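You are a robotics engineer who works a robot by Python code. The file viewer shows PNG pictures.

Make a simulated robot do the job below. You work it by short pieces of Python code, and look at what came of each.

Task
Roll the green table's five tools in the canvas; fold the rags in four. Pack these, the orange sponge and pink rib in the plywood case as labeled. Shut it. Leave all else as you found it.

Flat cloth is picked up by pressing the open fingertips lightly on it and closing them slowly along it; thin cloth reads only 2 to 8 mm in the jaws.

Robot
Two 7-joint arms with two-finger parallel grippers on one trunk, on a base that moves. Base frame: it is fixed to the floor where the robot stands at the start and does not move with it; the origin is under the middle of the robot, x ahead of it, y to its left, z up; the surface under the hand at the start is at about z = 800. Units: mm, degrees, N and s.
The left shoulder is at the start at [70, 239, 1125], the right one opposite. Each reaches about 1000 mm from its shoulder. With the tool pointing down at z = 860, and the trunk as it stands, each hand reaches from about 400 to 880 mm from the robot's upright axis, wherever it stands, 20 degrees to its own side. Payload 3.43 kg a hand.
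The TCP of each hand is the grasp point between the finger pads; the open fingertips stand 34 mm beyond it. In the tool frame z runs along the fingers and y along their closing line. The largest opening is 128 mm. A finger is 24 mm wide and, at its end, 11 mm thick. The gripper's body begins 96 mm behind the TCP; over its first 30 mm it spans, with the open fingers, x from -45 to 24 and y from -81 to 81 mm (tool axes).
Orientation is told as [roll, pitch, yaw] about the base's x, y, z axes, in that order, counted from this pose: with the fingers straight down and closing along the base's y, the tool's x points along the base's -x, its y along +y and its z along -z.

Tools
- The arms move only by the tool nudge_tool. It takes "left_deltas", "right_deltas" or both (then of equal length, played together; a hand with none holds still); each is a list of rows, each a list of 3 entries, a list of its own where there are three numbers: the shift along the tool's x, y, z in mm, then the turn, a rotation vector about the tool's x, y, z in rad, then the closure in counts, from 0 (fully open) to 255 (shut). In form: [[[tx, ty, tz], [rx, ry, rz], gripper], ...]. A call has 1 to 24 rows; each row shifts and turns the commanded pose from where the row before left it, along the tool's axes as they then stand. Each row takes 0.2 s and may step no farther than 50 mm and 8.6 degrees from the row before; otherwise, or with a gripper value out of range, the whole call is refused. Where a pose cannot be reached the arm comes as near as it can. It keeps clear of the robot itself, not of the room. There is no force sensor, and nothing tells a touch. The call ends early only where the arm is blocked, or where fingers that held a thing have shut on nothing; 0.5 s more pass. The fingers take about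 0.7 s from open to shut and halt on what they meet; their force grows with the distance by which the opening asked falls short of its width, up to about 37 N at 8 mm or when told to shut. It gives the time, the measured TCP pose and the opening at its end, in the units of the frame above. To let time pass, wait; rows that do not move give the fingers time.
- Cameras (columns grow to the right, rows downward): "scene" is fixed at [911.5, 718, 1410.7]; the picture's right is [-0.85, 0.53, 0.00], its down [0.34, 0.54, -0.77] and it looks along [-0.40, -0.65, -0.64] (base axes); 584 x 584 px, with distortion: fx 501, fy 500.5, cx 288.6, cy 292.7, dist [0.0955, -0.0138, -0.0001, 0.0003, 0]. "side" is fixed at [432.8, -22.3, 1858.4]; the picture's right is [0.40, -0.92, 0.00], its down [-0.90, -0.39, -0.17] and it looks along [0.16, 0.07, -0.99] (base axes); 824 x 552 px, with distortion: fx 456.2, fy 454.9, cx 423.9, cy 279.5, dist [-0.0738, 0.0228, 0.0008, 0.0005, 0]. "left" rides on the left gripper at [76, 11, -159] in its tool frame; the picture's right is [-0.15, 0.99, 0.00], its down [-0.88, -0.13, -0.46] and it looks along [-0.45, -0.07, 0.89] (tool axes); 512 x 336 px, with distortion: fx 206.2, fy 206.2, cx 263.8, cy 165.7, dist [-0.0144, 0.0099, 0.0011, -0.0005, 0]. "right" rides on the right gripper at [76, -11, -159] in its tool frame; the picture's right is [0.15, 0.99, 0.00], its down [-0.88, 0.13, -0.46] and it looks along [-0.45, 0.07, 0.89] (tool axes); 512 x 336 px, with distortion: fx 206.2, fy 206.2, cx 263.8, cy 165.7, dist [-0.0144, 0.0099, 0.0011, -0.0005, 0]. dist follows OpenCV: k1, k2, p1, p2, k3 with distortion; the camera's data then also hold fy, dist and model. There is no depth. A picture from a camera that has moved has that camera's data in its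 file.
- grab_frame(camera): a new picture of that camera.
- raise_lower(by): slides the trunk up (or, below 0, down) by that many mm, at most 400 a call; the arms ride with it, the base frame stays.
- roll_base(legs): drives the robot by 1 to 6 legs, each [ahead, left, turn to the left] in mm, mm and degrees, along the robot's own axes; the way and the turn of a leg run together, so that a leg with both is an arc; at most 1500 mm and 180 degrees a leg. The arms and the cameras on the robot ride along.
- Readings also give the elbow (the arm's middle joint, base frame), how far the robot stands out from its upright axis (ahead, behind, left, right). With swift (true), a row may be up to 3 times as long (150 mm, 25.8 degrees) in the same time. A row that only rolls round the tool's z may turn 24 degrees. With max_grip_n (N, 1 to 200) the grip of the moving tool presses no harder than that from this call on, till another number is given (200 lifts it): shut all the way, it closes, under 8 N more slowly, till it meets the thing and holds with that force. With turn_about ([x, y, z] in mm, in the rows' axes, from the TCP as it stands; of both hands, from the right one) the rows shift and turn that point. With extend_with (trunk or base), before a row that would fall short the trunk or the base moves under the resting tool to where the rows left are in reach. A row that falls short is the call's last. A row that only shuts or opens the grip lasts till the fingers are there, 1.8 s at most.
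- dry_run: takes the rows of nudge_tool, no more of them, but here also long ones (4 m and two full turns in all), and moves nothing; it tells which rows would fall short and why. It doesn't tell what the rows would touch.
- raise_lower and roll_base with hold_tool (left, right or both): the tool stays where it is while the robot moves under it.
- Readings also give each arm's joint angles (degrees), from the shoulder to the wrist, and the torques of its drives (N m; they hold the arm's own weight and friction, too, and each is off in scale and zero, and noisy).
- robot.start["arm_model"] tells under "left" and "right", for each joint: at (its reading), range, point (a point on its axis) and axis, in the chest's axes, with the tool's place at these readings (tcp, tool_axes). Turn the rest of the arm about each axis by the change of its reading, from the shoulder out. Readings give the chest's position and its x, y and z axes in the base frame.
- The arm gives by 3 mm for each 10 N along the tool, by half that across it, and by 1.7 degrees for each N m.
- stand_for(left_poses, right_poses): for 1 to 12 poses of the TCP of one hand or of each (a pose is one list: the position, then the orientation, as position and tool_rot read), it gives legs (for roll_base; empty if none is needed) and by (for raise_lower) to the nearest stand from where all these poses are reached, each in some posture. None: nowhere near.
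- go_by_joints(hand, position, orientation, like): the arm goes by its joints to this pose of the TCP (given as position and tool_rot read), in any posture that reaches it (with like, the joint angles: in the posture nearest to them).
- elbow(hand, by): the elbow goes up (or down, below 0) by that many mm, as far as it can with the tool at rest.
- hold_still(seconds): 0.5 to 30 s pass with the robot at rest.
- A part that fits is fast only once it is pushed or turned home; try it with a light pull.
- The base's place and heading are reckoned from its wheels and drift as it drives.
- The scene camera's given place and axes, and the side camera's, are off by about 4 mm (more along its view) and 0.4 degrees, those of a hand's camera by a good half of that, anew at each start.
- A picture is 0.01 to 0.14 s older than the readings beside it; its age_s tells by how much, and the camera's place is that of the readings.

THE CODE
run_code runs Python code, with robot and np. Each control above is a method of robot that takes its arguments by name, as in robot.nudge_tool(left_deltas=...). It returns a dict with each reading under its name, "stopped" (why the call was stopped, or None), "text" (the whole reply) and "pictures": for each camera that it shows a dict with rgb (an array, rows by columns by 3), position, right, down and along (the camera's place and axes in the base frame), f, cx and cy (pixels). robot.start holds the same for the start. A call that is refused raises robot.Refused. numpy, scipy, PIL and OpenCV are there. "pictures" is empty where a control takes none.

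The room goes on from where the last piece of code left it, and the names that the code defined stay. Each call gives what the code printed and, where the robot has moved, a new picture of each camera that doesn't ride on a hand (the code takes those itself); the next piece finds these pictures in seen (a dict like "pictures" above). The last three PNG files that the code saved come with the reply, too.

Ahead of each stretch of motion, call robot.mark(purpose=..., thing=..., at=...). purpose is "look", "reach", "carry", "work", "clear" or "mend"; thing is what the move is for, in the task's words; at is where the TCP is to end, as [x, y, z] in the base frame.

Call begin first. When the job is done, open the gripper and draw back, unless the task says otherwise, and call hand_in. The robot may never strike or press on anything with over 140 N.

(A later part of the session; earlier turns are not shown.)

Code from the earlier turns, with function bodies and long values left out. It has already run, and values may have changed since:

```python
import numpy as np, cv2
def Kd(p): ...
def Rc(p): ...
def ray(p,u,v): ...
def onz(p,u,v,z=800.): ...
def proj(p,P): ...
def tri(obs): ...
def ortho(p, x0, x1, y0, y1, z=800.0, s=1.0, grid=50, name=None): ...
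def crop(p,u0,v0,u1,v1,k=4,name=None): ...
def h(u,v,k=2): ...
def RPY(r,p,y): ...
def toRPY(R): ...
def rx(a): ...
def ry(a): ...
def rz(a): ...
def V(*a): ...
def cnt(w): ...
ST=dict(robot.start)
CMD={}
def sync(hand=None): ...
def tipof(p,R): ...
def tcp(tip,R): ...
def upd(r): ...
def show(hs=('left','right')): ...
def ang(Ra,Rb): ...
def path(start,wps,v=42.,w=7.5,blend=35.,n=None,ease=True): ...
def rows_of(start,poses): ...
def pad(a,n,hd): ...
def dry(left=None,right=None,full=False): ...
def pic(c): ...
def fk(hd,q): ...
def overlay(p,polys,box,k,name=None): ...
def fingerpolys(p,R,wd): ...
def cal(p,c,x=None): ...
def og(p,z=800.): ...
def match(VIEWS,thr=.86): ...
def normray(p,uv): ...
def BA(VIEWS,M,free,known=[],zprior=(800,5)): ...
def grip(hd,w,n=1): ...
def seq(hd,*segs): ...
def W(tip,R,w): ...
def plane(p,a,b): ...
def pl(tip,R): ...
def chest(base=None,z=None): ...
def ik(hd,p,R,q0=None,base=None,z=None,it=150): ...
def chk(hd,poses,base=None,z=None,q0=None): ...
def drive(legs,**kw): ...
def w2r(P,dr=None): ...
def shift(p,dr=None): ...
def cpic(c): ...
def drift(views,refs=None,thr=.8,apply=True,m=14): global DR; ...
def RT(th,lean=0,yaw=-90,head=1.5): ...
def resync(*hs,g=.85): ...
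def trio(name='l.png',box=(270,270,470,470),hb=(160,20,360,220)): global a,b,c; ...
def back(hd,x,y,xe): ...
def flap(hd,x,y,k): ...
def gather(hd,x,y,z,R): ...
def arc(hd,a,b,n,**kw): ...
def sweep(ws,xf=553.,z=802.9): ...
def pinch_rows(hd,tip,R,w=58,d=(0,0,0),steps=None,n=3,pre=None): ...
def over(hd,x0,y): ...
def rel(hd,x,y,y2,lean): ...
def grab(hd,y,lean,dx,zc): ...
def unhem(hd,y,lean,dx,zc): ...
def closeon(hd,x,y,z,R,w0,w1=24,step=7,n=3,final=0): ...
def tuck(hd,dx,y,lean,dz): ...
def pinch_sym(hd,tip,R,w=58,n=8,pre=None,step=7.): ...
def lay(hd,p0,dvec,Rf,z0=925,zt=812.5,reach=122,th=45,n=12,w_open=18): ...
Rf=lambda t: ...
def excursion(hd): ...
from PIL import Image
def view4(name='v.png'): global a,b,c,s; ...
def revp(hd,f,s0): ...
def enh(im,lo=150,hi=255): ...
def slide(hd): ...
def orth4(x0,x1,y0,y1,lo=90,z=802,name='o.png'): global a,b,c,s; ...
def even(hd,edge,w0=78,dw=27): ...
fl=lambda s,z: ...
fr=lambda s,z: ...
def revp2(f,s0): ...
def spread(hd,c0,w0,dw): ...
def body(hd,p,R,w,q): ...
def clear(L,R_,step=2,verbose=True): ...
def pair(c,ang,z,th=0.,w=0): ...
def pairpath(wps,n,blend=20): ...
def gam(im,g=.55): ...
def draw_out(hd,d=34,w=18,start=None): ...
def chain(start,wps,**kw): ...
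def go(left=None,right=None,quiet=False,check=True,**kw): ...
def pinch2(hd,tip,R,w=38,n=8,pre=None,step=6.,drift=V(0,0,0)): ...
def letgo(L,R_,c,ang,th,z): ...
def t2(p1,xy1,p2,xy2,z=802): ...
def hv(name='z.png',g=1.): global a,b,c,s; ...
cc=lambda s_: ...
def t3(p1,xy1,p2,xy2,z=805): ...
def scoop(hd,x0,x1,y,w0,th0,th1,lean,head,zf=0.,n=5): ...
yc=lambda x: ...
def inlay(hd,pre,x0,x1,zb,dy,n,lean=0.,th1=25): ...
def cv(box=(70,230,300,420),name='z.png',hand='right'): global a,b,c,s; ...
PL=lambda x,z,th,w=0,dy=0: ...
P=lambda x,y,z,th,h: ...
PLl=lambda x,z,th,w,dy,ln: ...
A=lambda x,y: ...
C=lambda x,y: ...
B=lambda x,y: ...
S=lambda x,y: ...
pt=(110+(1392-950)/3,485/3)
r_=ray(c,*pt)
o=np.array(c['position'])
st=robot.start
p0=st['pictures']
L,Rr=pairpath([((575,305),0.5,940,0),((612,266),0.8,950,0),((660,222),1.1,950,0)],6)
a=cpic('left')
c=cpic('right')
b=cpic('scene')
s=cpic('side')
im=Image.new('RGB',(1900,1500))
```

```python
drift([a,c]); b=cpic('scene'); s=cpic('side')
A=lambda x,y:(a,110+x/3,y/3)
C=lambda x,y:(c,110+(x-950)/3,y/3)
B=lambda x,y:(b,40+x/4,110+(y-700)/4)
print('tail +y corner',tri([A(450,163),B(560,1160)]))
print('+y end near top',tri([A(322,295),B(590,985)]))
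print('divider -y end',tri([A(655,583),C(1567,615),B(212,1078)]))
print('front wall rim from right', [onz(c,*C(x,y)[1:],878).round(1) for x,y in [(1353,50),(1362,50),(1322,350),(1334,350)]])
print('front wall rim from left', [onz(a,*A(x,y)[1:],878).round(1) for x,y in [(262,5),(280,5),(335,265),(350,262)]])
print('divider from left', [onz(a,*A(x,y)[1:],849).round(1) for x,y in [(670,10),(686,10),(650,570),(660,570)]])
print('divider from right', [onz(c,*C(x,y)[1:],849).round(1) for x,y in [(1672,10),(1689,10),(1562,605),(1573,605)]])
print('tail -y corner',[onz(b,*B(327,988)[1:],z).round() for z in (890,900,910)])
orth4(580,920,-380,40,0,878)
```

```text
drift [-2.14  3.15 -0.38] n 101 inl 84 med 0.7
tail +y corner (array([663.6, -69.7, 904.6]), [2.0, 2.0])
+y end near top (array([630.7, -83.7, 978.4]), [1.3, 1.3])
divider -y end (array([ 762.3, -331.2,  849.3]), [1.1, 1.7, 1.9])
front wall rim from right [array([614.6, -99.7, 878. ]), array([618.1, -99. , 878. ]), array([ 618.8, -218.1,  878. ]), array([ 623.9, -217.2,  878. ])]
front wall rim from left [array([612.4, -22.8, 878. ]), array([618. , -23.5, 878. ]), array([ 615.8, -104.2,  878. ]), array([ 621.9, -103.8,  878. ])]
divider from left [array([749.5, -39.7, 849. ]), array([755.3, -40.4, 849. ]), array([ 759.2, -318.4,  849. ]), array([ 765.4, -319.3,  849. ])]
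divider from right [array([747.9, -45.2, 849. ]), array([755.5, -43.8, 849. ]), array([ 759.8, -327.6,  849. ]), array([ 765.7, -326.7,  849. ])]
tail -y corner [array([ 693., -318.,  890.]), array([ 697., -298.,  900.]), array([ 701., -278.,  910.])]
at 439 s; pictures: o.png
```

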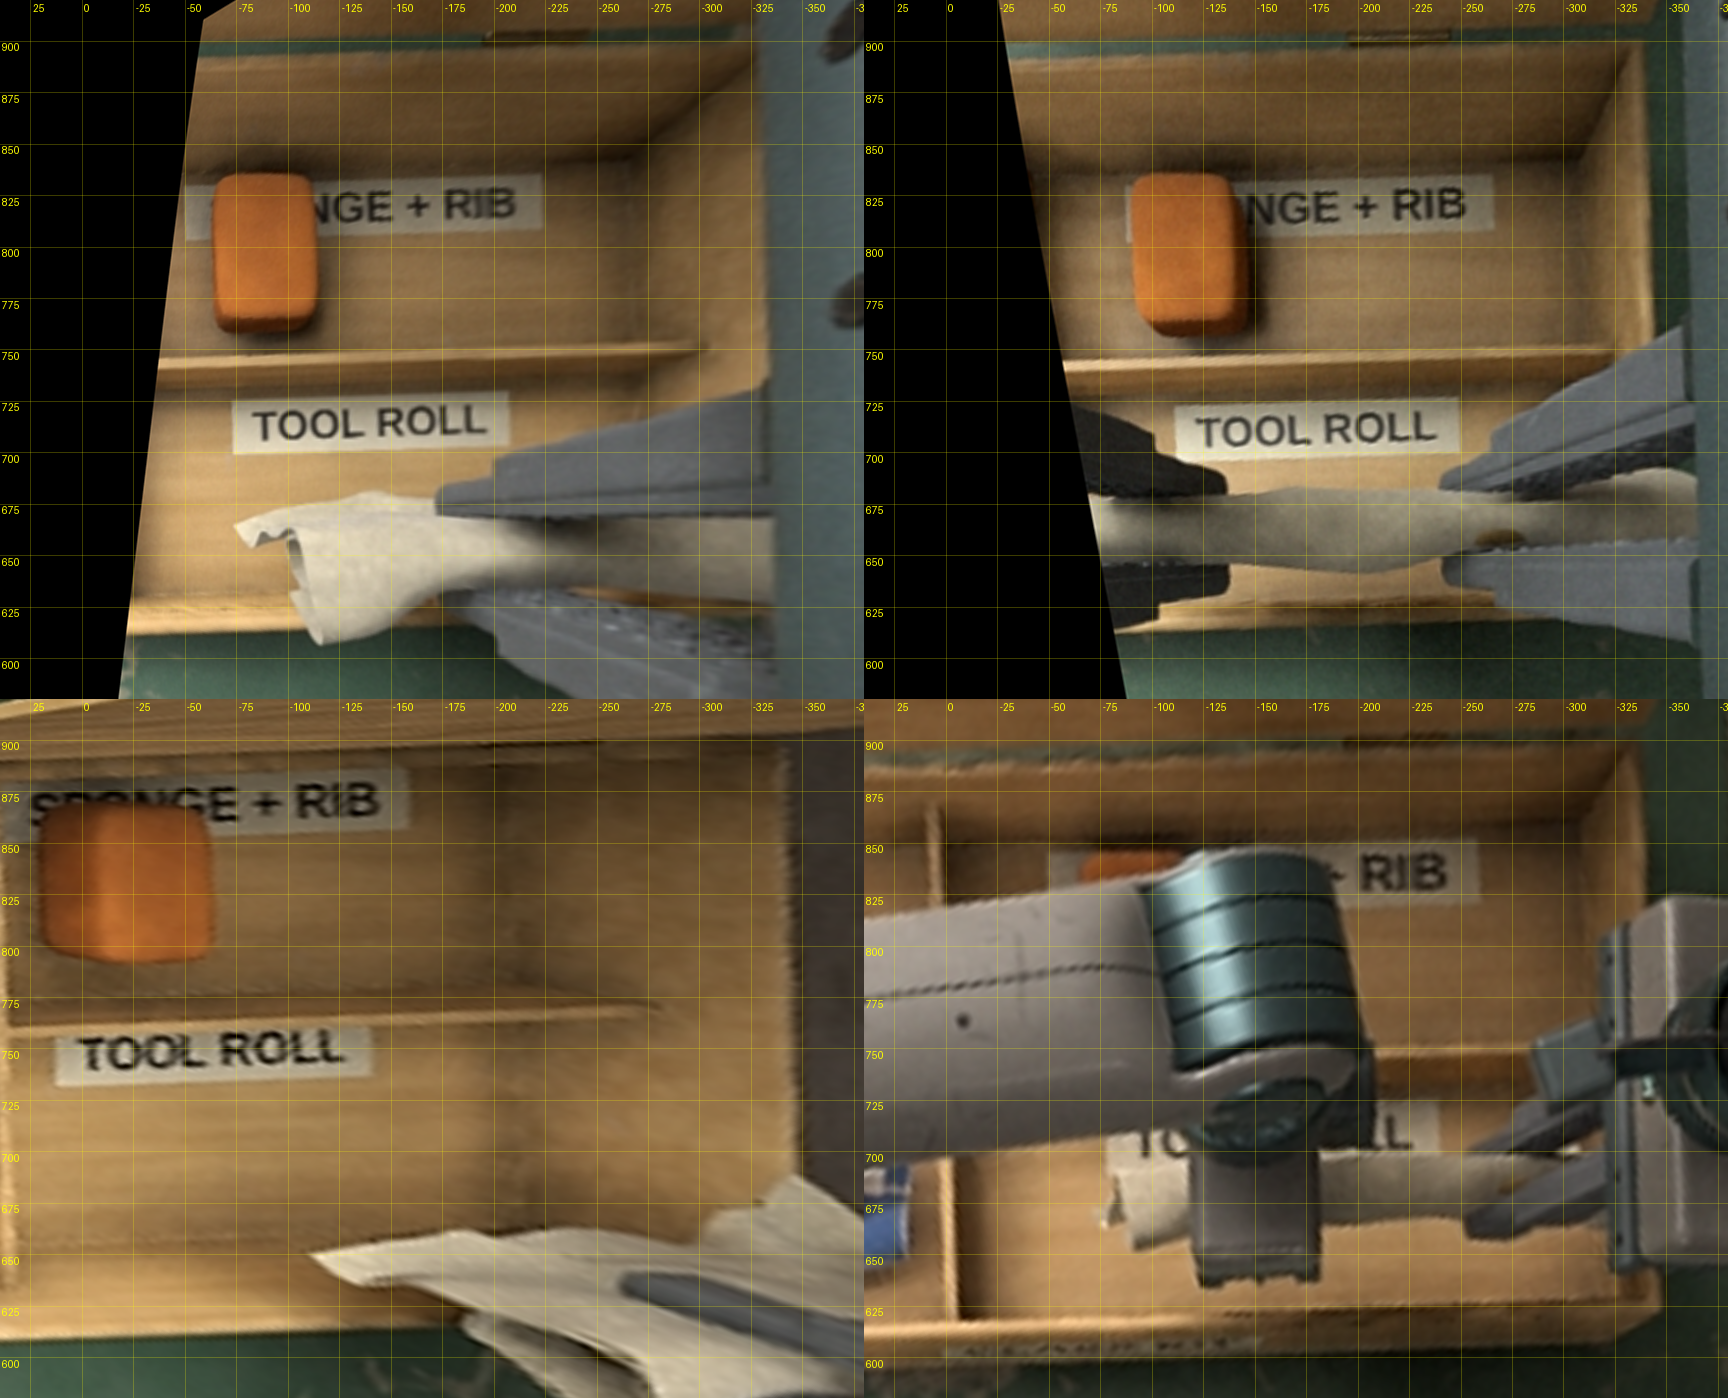

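```python
robot.mark(purpose='carry',thing='canvas roll',at=[715,-168,850])
tp=lambda hd:CMD[hd][0]+34*CMD[hd][1][:,2]
c0=(tp('left')+tp('right'))/2; d0=tp('left')-tp('right'); a0=np.degrees(np.arctan2(-d0[0],d0[1]))-np.degrees(np.arctan2(2,96)); print(c0,a0)
l0,r0_=pair(c0[:2],a0,c0[2],0); print(l0[0]-CMD['left'][0],r0_[0]-CMD['right'][0],ang(l0[1],CMD['left'][1]))
cy=lambda x:(x,-169+(x-660)*.037)
L,Rr=pairpath([(c0[:2],a0,c0[2],0),(cy(661),0.9,915,-5),(cy(657),0.9,885,-12),(cy(655),0.9,864,-14),(cy(680),0.9,846,-5)],10)
print(min(o[1] for o in clear(L,Rr,2)))
go(left=L,right=Rr)
def rv():
    global a,b,c,s
    a=cpic('left'); b=cpic('scene'); c=cpic('right'); s=cpic('side')
    im=Image.new('RGB',(1900,1600)); im.paste(crop(a,110,0,420,230,3),(0,0)); im.paste(crop(c,110,0,420,230,3),(950,0)); im.paste(crop(b,80,150,250,300,6),(0,700)); im.paste(crop(s,440,215,640,345,4),(1050,700)); im.save('z.png')
rv()
```

```text
[ 657.71020264 -196.61433661  949.81030399] 0.47224385175586936
[ 0.00056327  0.10585033 -0.18969601] [-0.1118701   0.06448755  0.21030399] 0.10483132425917582
[(0, 35, 13, 53, 0.0), (2, 35, 13, 53, 0.0), (4, 35, 13, 53, 0.0), (6, 35, 13, 53, 0.0), (8, 35, 13, 53, 0.0), (9, 35, 13, 53, 0.0)]
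q [ 100.   24. -107.   98.  105.  -68.  -18.] [  97.   29. -103.   98.  -74.   68.  -28.]
35
t 442.1 stopped None base [98.0, -150.6, -0.4] chest z 1126.6
  left tcp [ 681.1 -112.2  878.6] rot [-5.2, -9.6, -87.3] tip [ 678.3 -118.   845.2] open 20.0 err [ 0.1  2.2 -0.9] q [100.0, 24.3, -106.5, 99.0, 104.9, -68.6, -16.8] elb [569.0, 233.0, 1188.0]
  right tcp [ 684.8 -225.5  878.6] rot [-5.3, 15.2, -89.5] tip [ 681.6 -216.7  845.9] open 15.1 err [-0.1 -0.5  0.1] q [96.7, 30.1, -102.7, 99.4, -74.4, 68.2, -26.9] elb [545.0, -581.0, 1165.0]
at 444 s; pictures: scene, side, z.png
```

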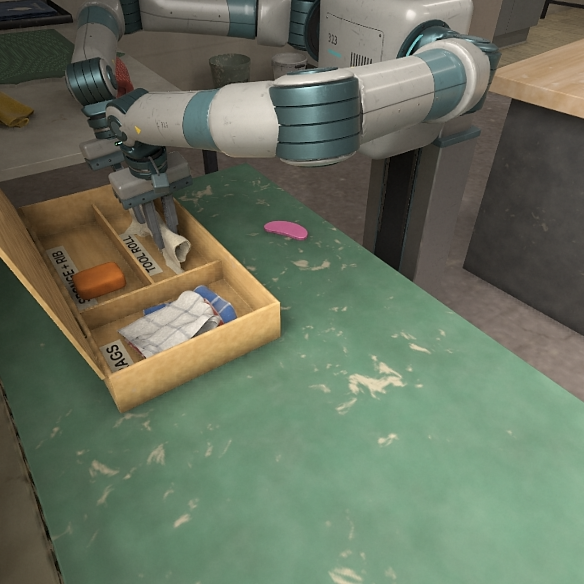

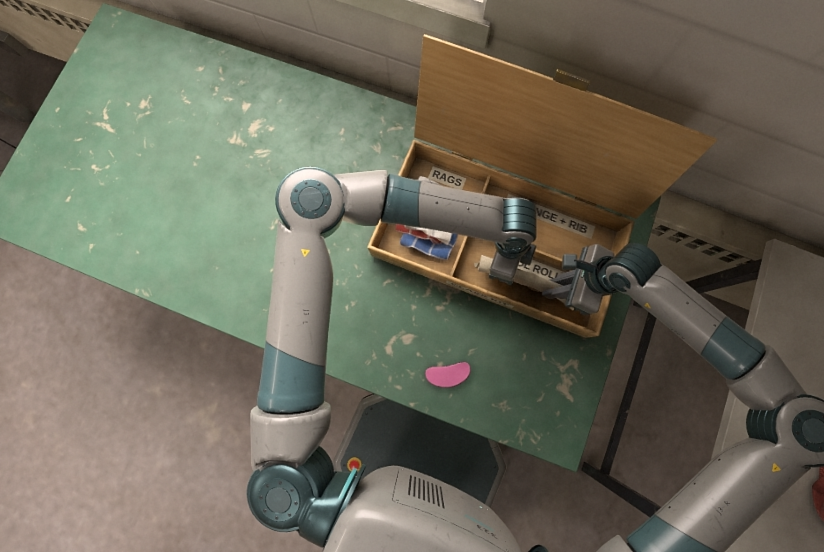

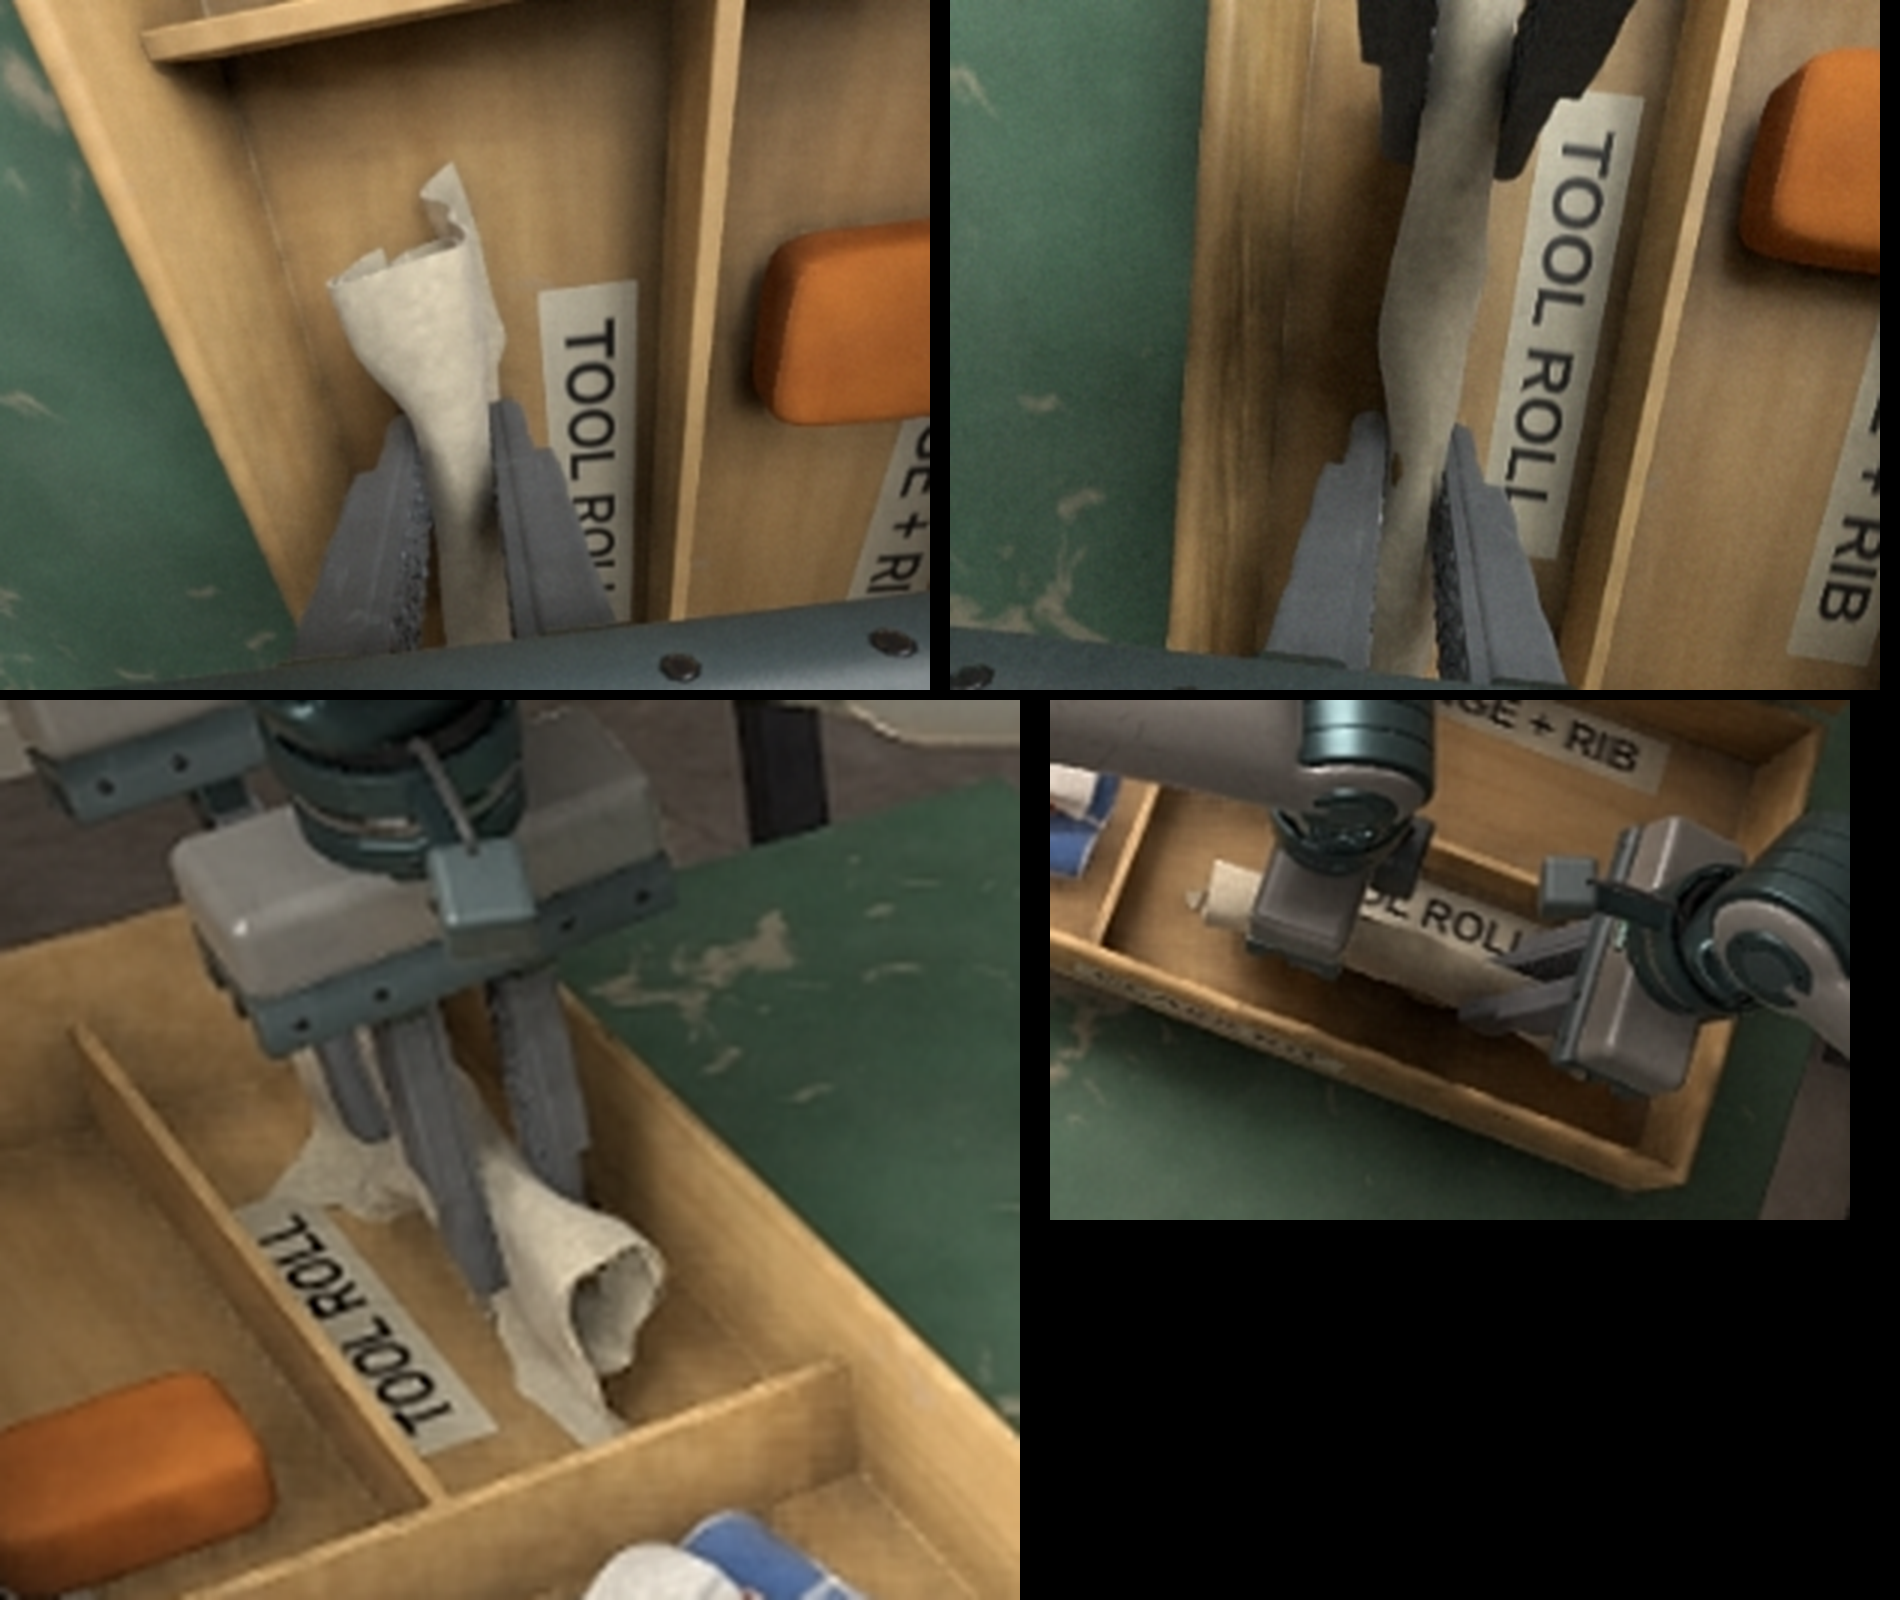

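```python
B=lambda x,y:(b,80+x/6,150+(y-700)/6)
for q in [(235,1212),(300,1208),(365,1220),(415,1210),(500,1330),(520,1395),(580,1445),(625,1428)]:
    print(q,onz(*B(*q),808).round(), onz(*B(*q),820).round())
im=Image.new('RGB',(1900,1100)); im.paste(gam(crop(b,100,190,200,290,10),.7),(0,0)); im.paste(gam(crop(s,520,250,620,335,8),.6),(1020,0)); im.save('z.png')
```

```text
(235, 1212) [ 740. -249.  808.] [ 743. -230.  820.]
(300, 1208) [ 719. -240.  808.] [ 723. -220.  820.]
(365, 1220) [ 703. -220.  808.] [ 707. -201.  820.]
(415, 1210) [ 685. -217.  808.] [ 690. -198.  820.]
(500, 1330) [ 687. -131.  808.] [ 692. -114.  820.]
(520, 1395) [695. -92. 808.] [700. -76. 820.]
(580, 1445) [689. -56. 808.] [693. -41. 820.]
(625, 1428) [673. -57. 808.] [678. -42. 820.]
at 444 s; pictures: z.png
```

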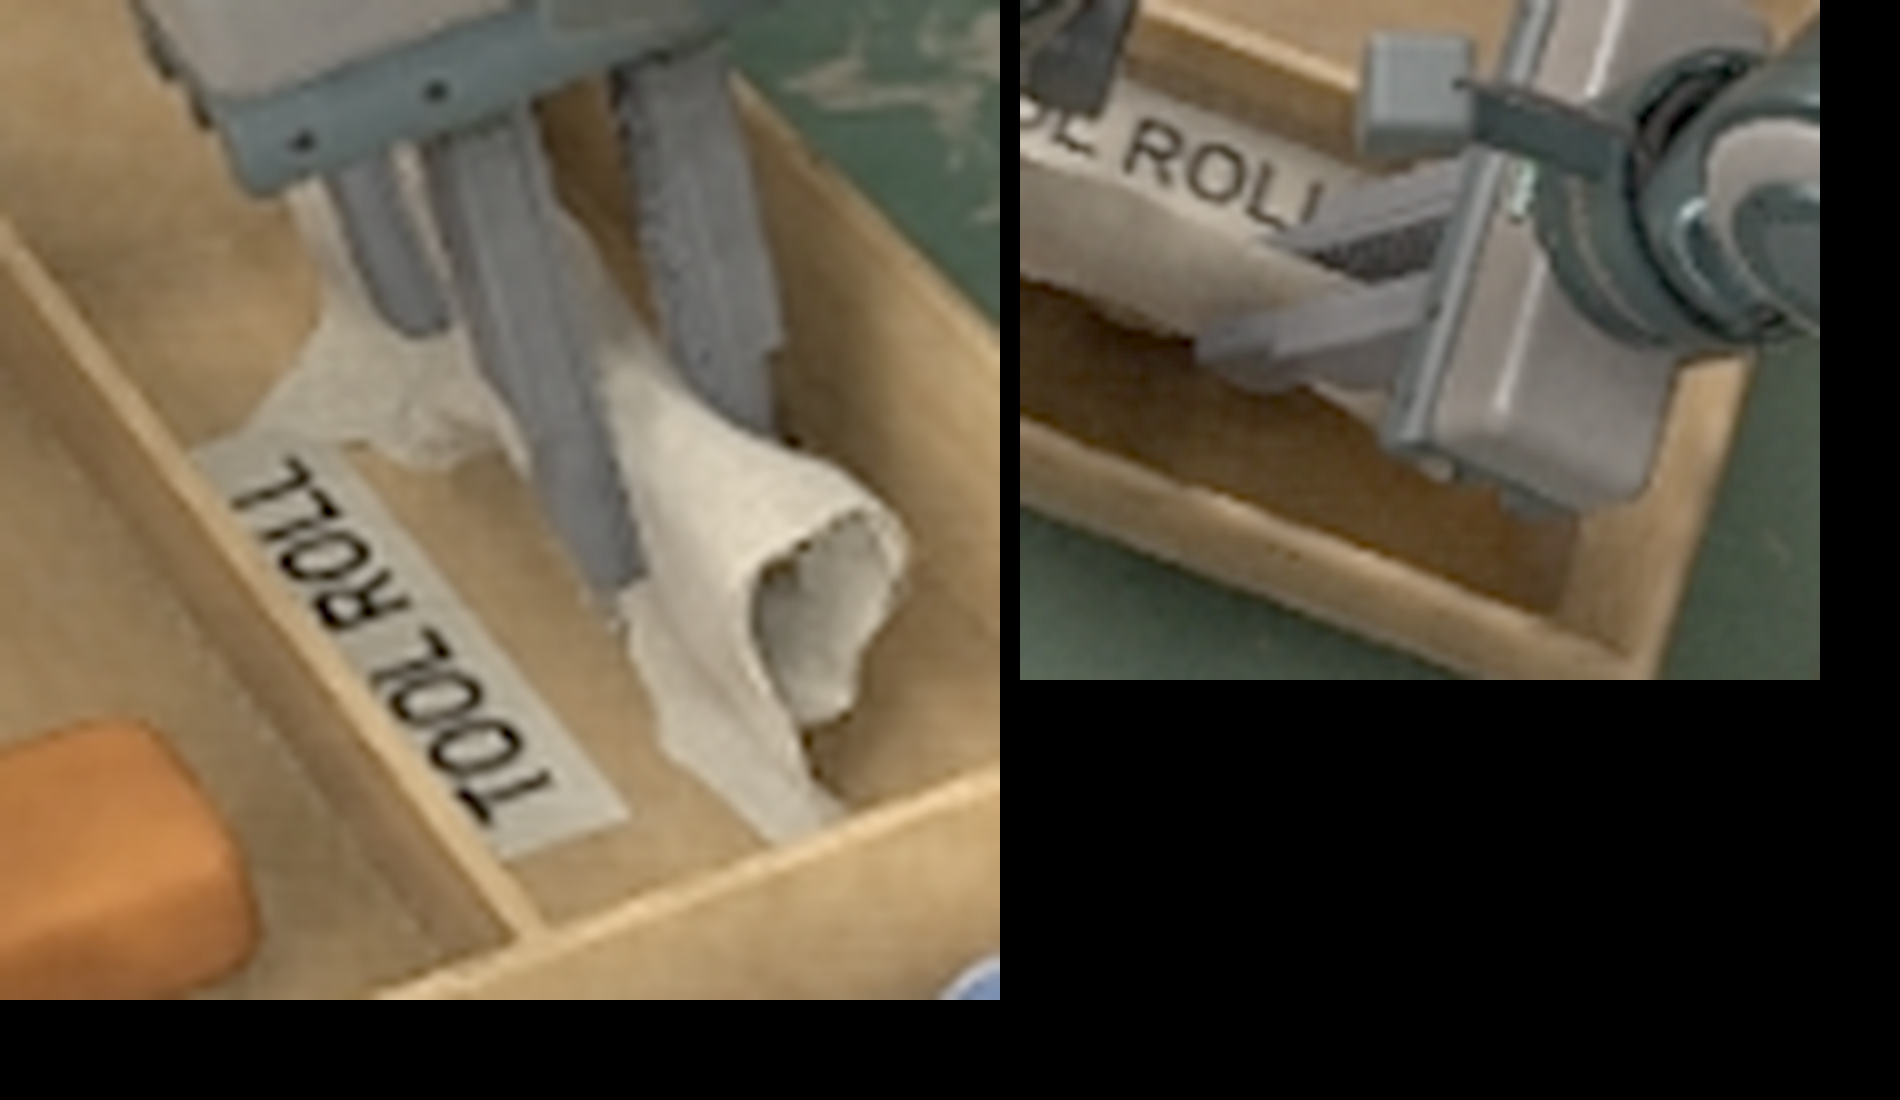

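```python
L,Rr=pairpath([(cy(680),0.9,846,-5),(cy(708),0.9,837,4),(cy(724),0.9,827,10),(cy(724),0.9,816.5,12)],7)
go(left=L,right=Rr)
rv()
```

```text
t 445.8 stopped None base [98.0, -150.7, -0.4] chest z 1125.7
  left tcp [ 715.3 -110.3  849.2] rot [12.0, -10.2, -90.2] tip [ 722.3 -116.2  816.5] open 20.0 err [0.2 2.5 0.4] q [100.2, 24.9, -111.5, 105.4, 83.1, -59.2, -5.5] elb [568.0, 238.0, 1185.0]
  right tcp [ 718.7 -224.3  852.1] rot [12.5, 14.3, -85.0] tip [ 725.3 -215.5  819.9] open 15.8 err [-0.5 -0.9  3.1] q [96.1, 31.2, -106.2, 105.8, -96.1, 58.4, -17.4] elb [542.0, -588.0, 1158.0]
at 446 s; pictures: scene, side, z.png
```

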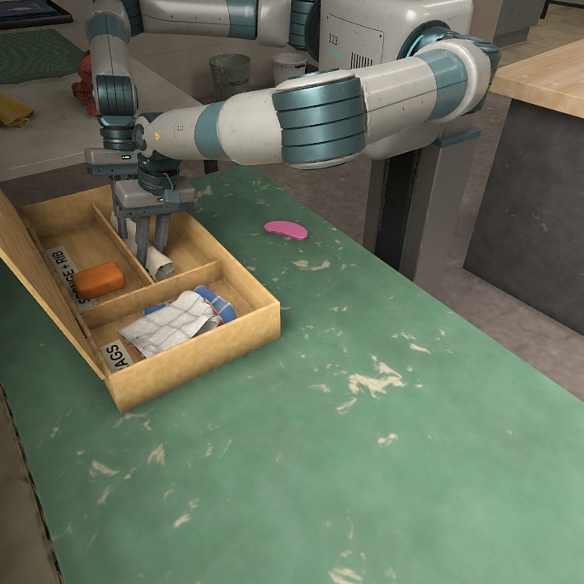

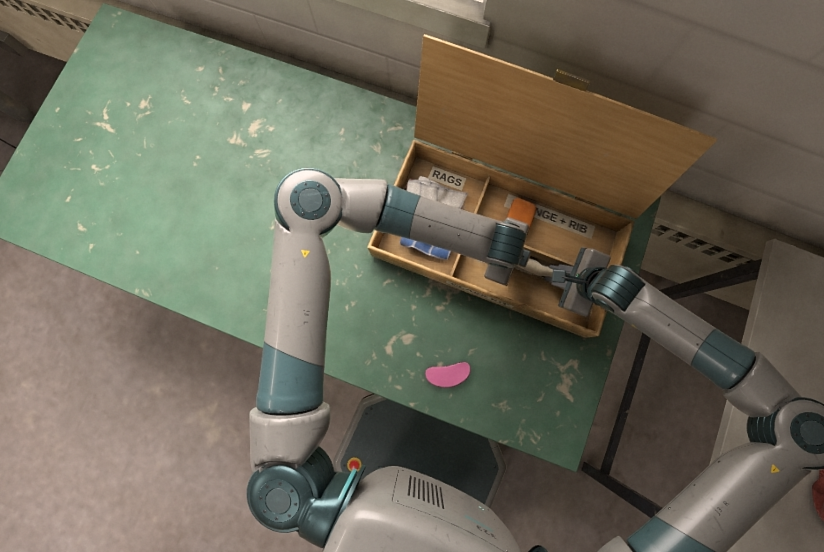

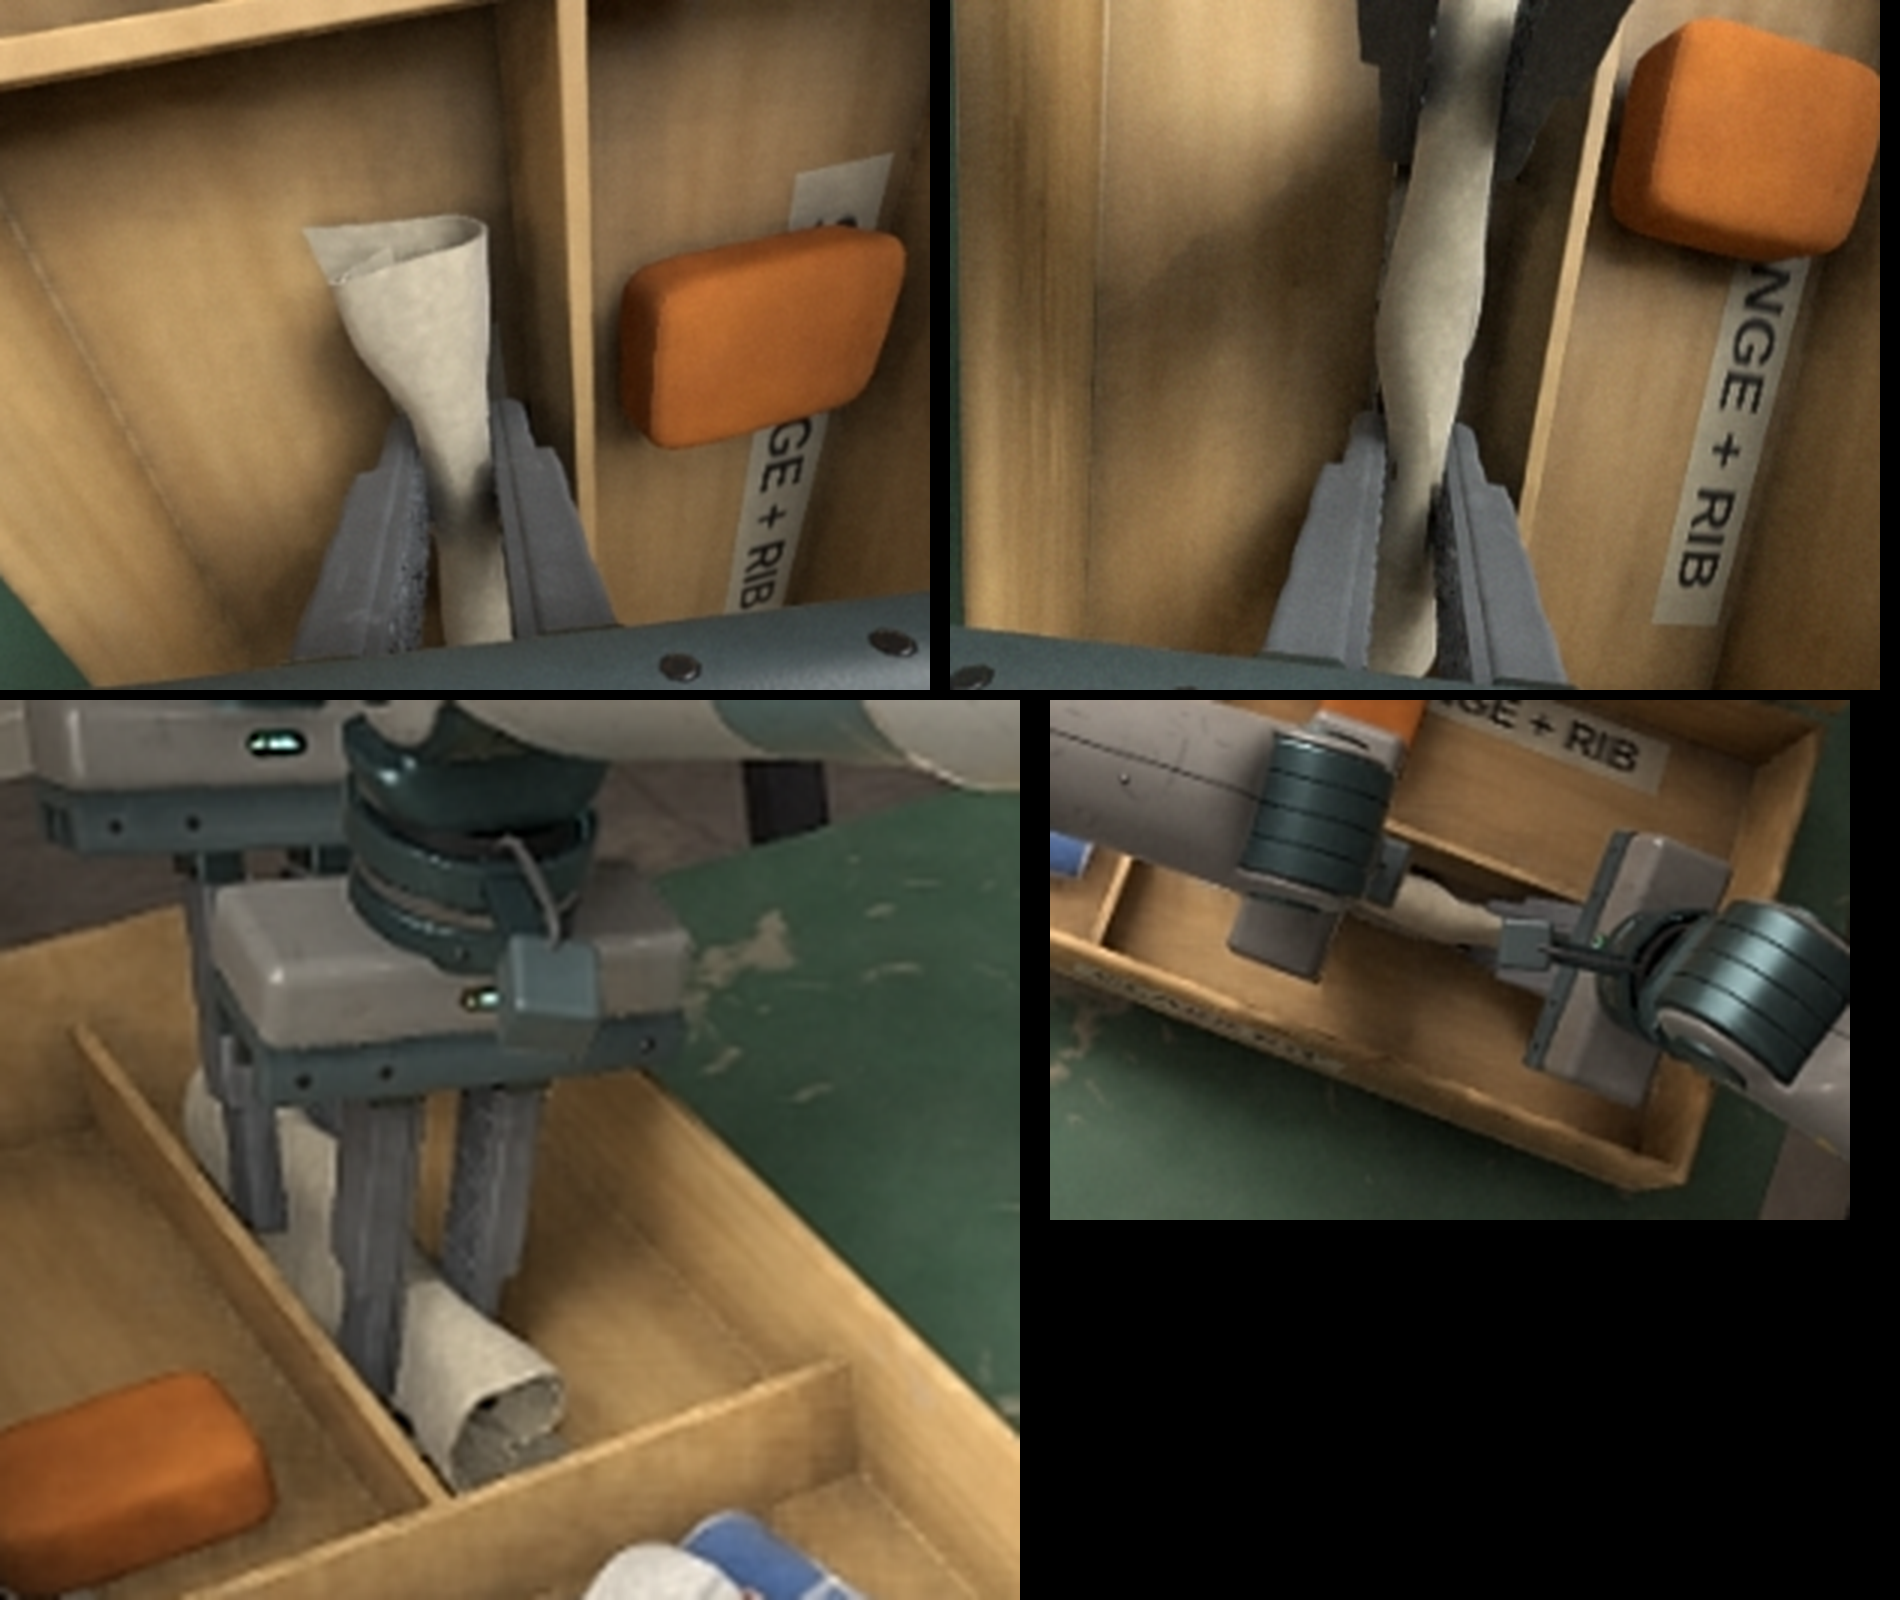

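```python
robot.mark(purpose='clear',thing='canvas roll',at=[701,-168,930])
L=[];Rr=[]
for x,z,th,w in [(722,817.5,11,23),(718.5,818,9,30),(714.5,818,7,38),(710.5,818,5,46),(706,818.5,3,55),(702,819.5,2,63),(701,824,1,66),(700.5,836,1,66),(700,858,1,66),(699,880,1,66),(698,892,1,66)]:
    l,r=pair(cy(x),0.9,z,th,w); L.append(l); Rr.append(r)
go(left=L,right=Rr)
rv()
```

```text
t 449.8 stopped None base [98.0, -150.6, -0.4] chest z 1124.6
  left tcp [ 695.8 -111.9  924.5] rot [1.1, -10.0, -88.2] tip [ 696.6 -117.8  891. ] open 66.2 err [ 0.3  1.8 -0.9] q [104.8, 25.1, -105.5, 101.1, 102.9, -68.7, -14.8] elb [561.0, 239.0, 1219.0]
  right tcp [ 699.1 -225.4  924.9] rot [0.9, 15.0, -88.0] tip [ 699.3 -216.6  892.1] open 65.9 err [-0.4 -1.   0. ] q [101.2, 30.8, -101.3, 101.3, -76.3, 68.6, -25.0] elb [538.0, -585.0, 1194.0]
at 450 s; pictures: scene, side, z.png
```

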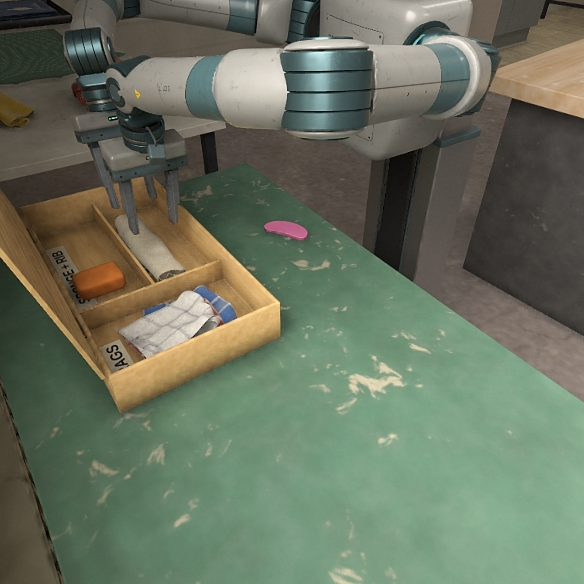

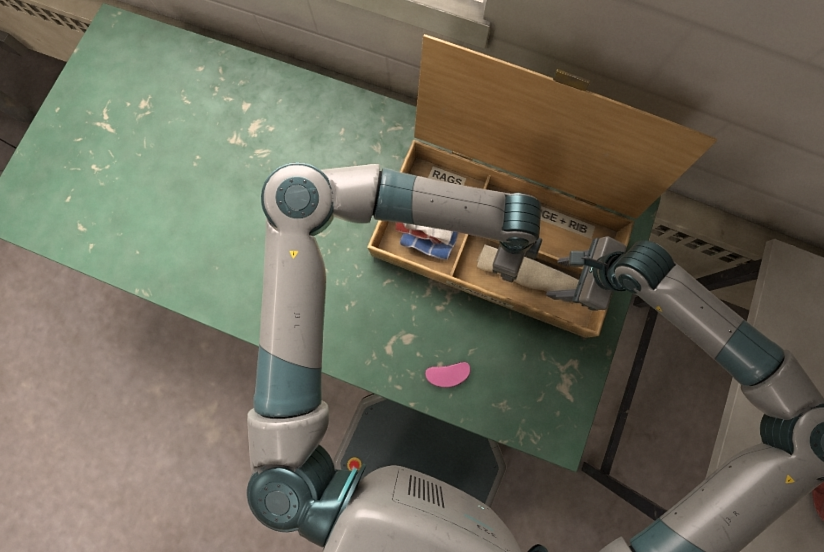

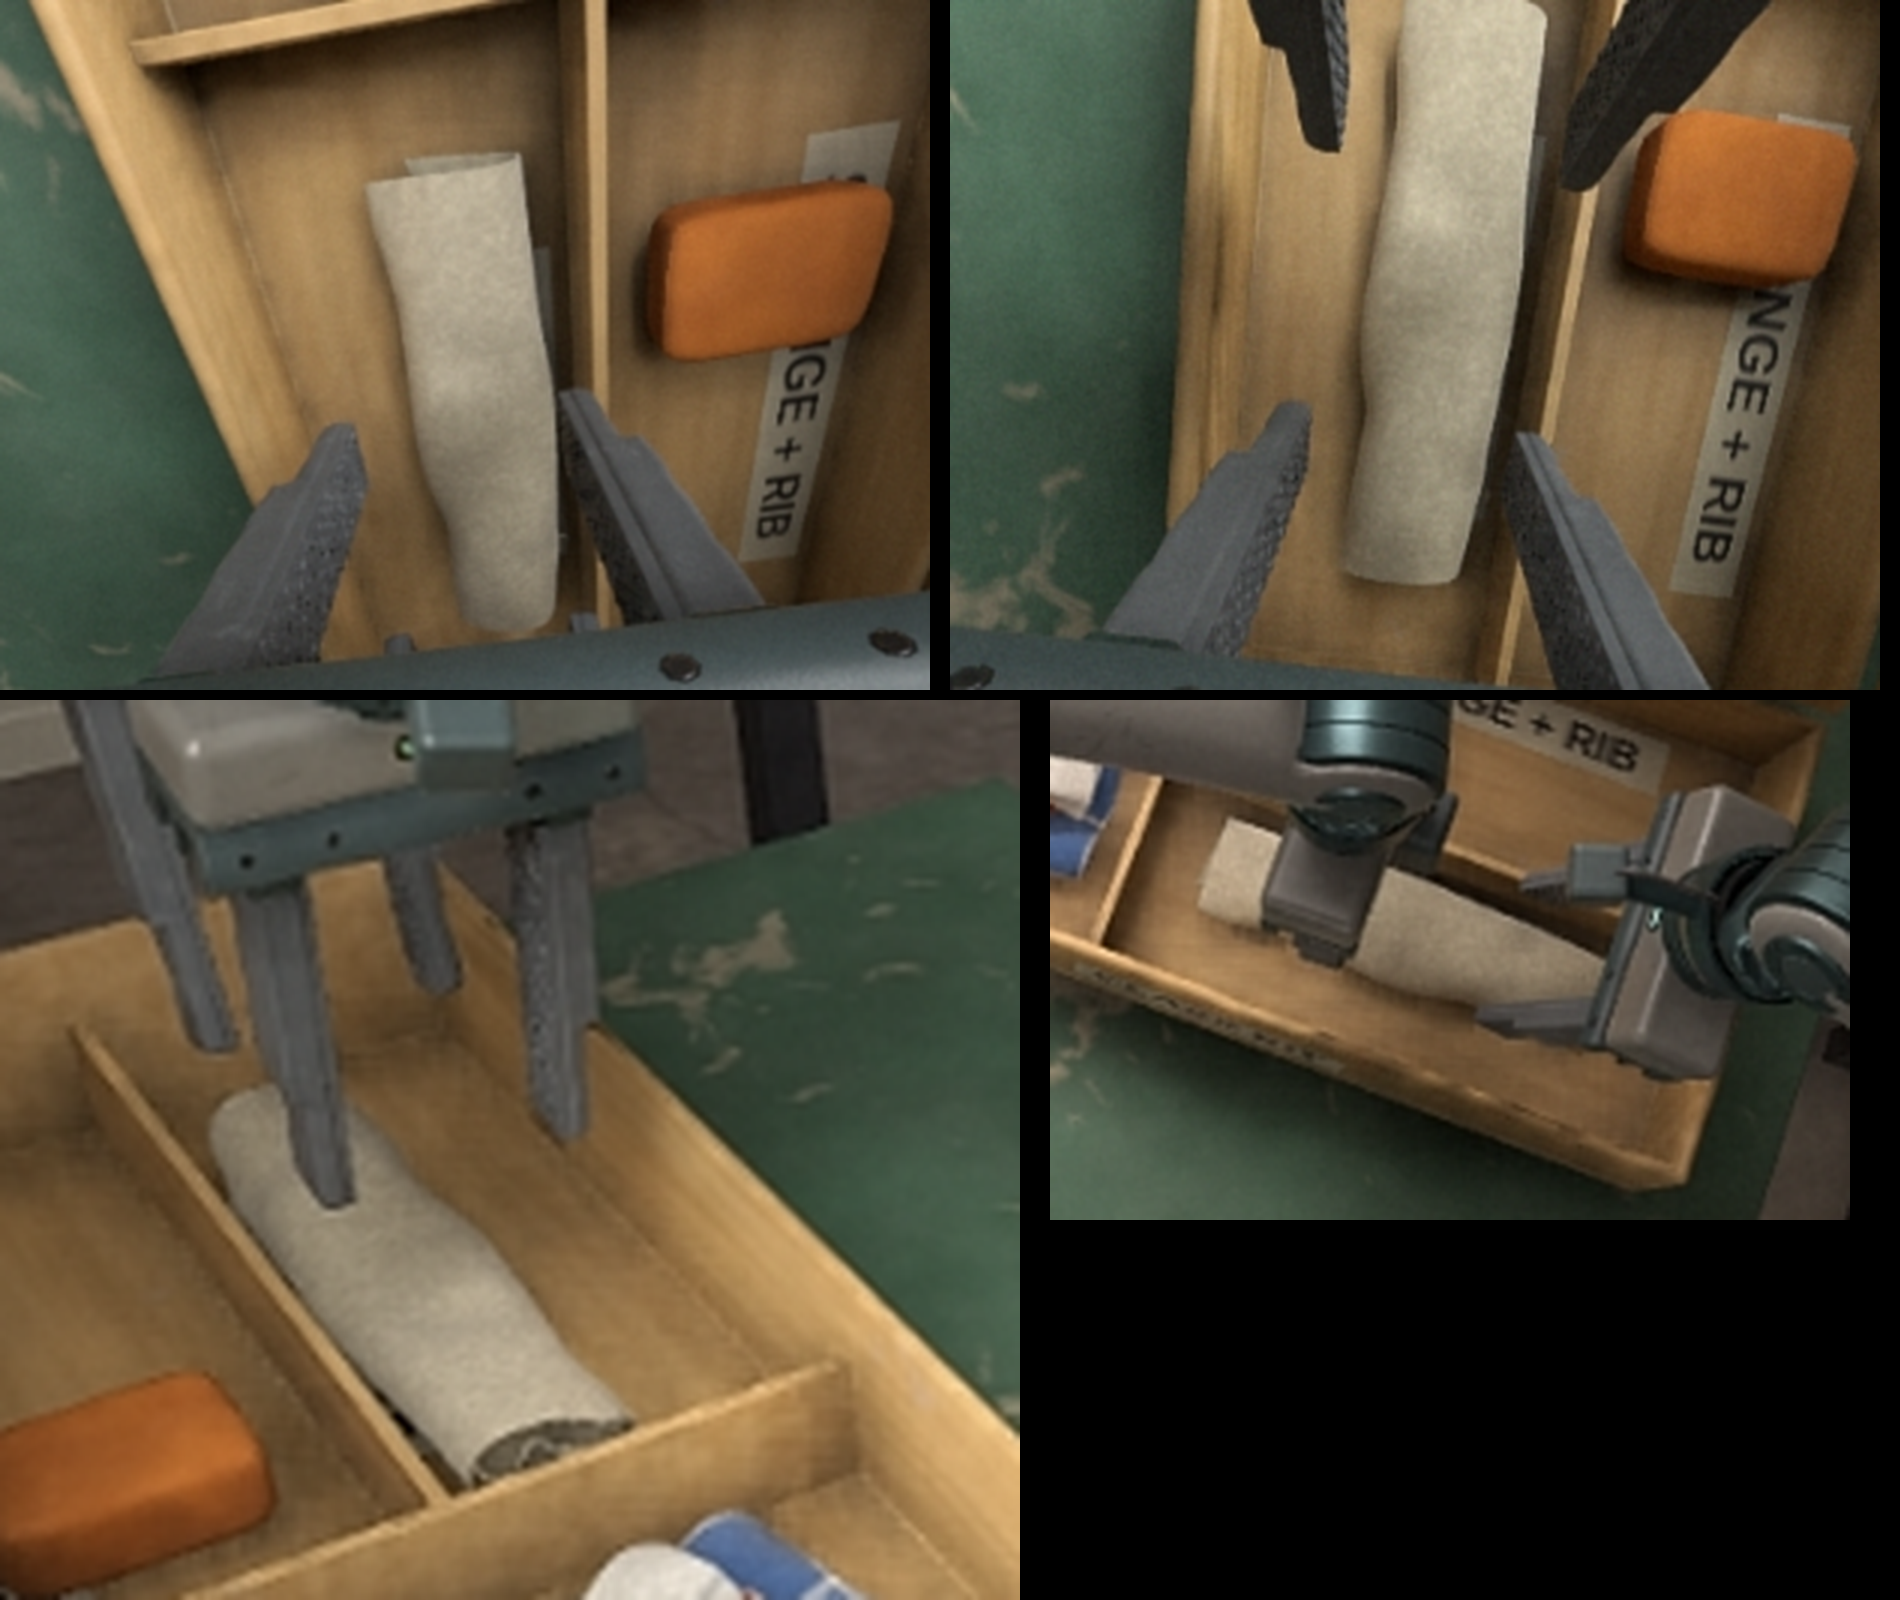

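```python
im=Image.new('RGB',(1900,1500)); im.paste(gam(crop(s,535,50,615,110,11),.7),(0,0)); im.paste(gam(crop(s,440,270,570,335,7),.7),(900,0))
o1=ortho(b,340,500,-170,-10,806,4,20); o2=ortho(s,340,500,-170,-10,806,4,20)
o1=o1 if isinstance(o1,Image.Image) else Image.fromarray(o1); o2=o2 if isinstance(o2,Image.Image) else Image.fromarray(o2)
im.paste(o1,(0,700)); im.paste(o2,(660,700)); im.paste(gam(crop(a,400,0,512,230,3),.7),(1400,700)); im.save('z.png')
```

```text
at 450 s; pictures: z.png
```

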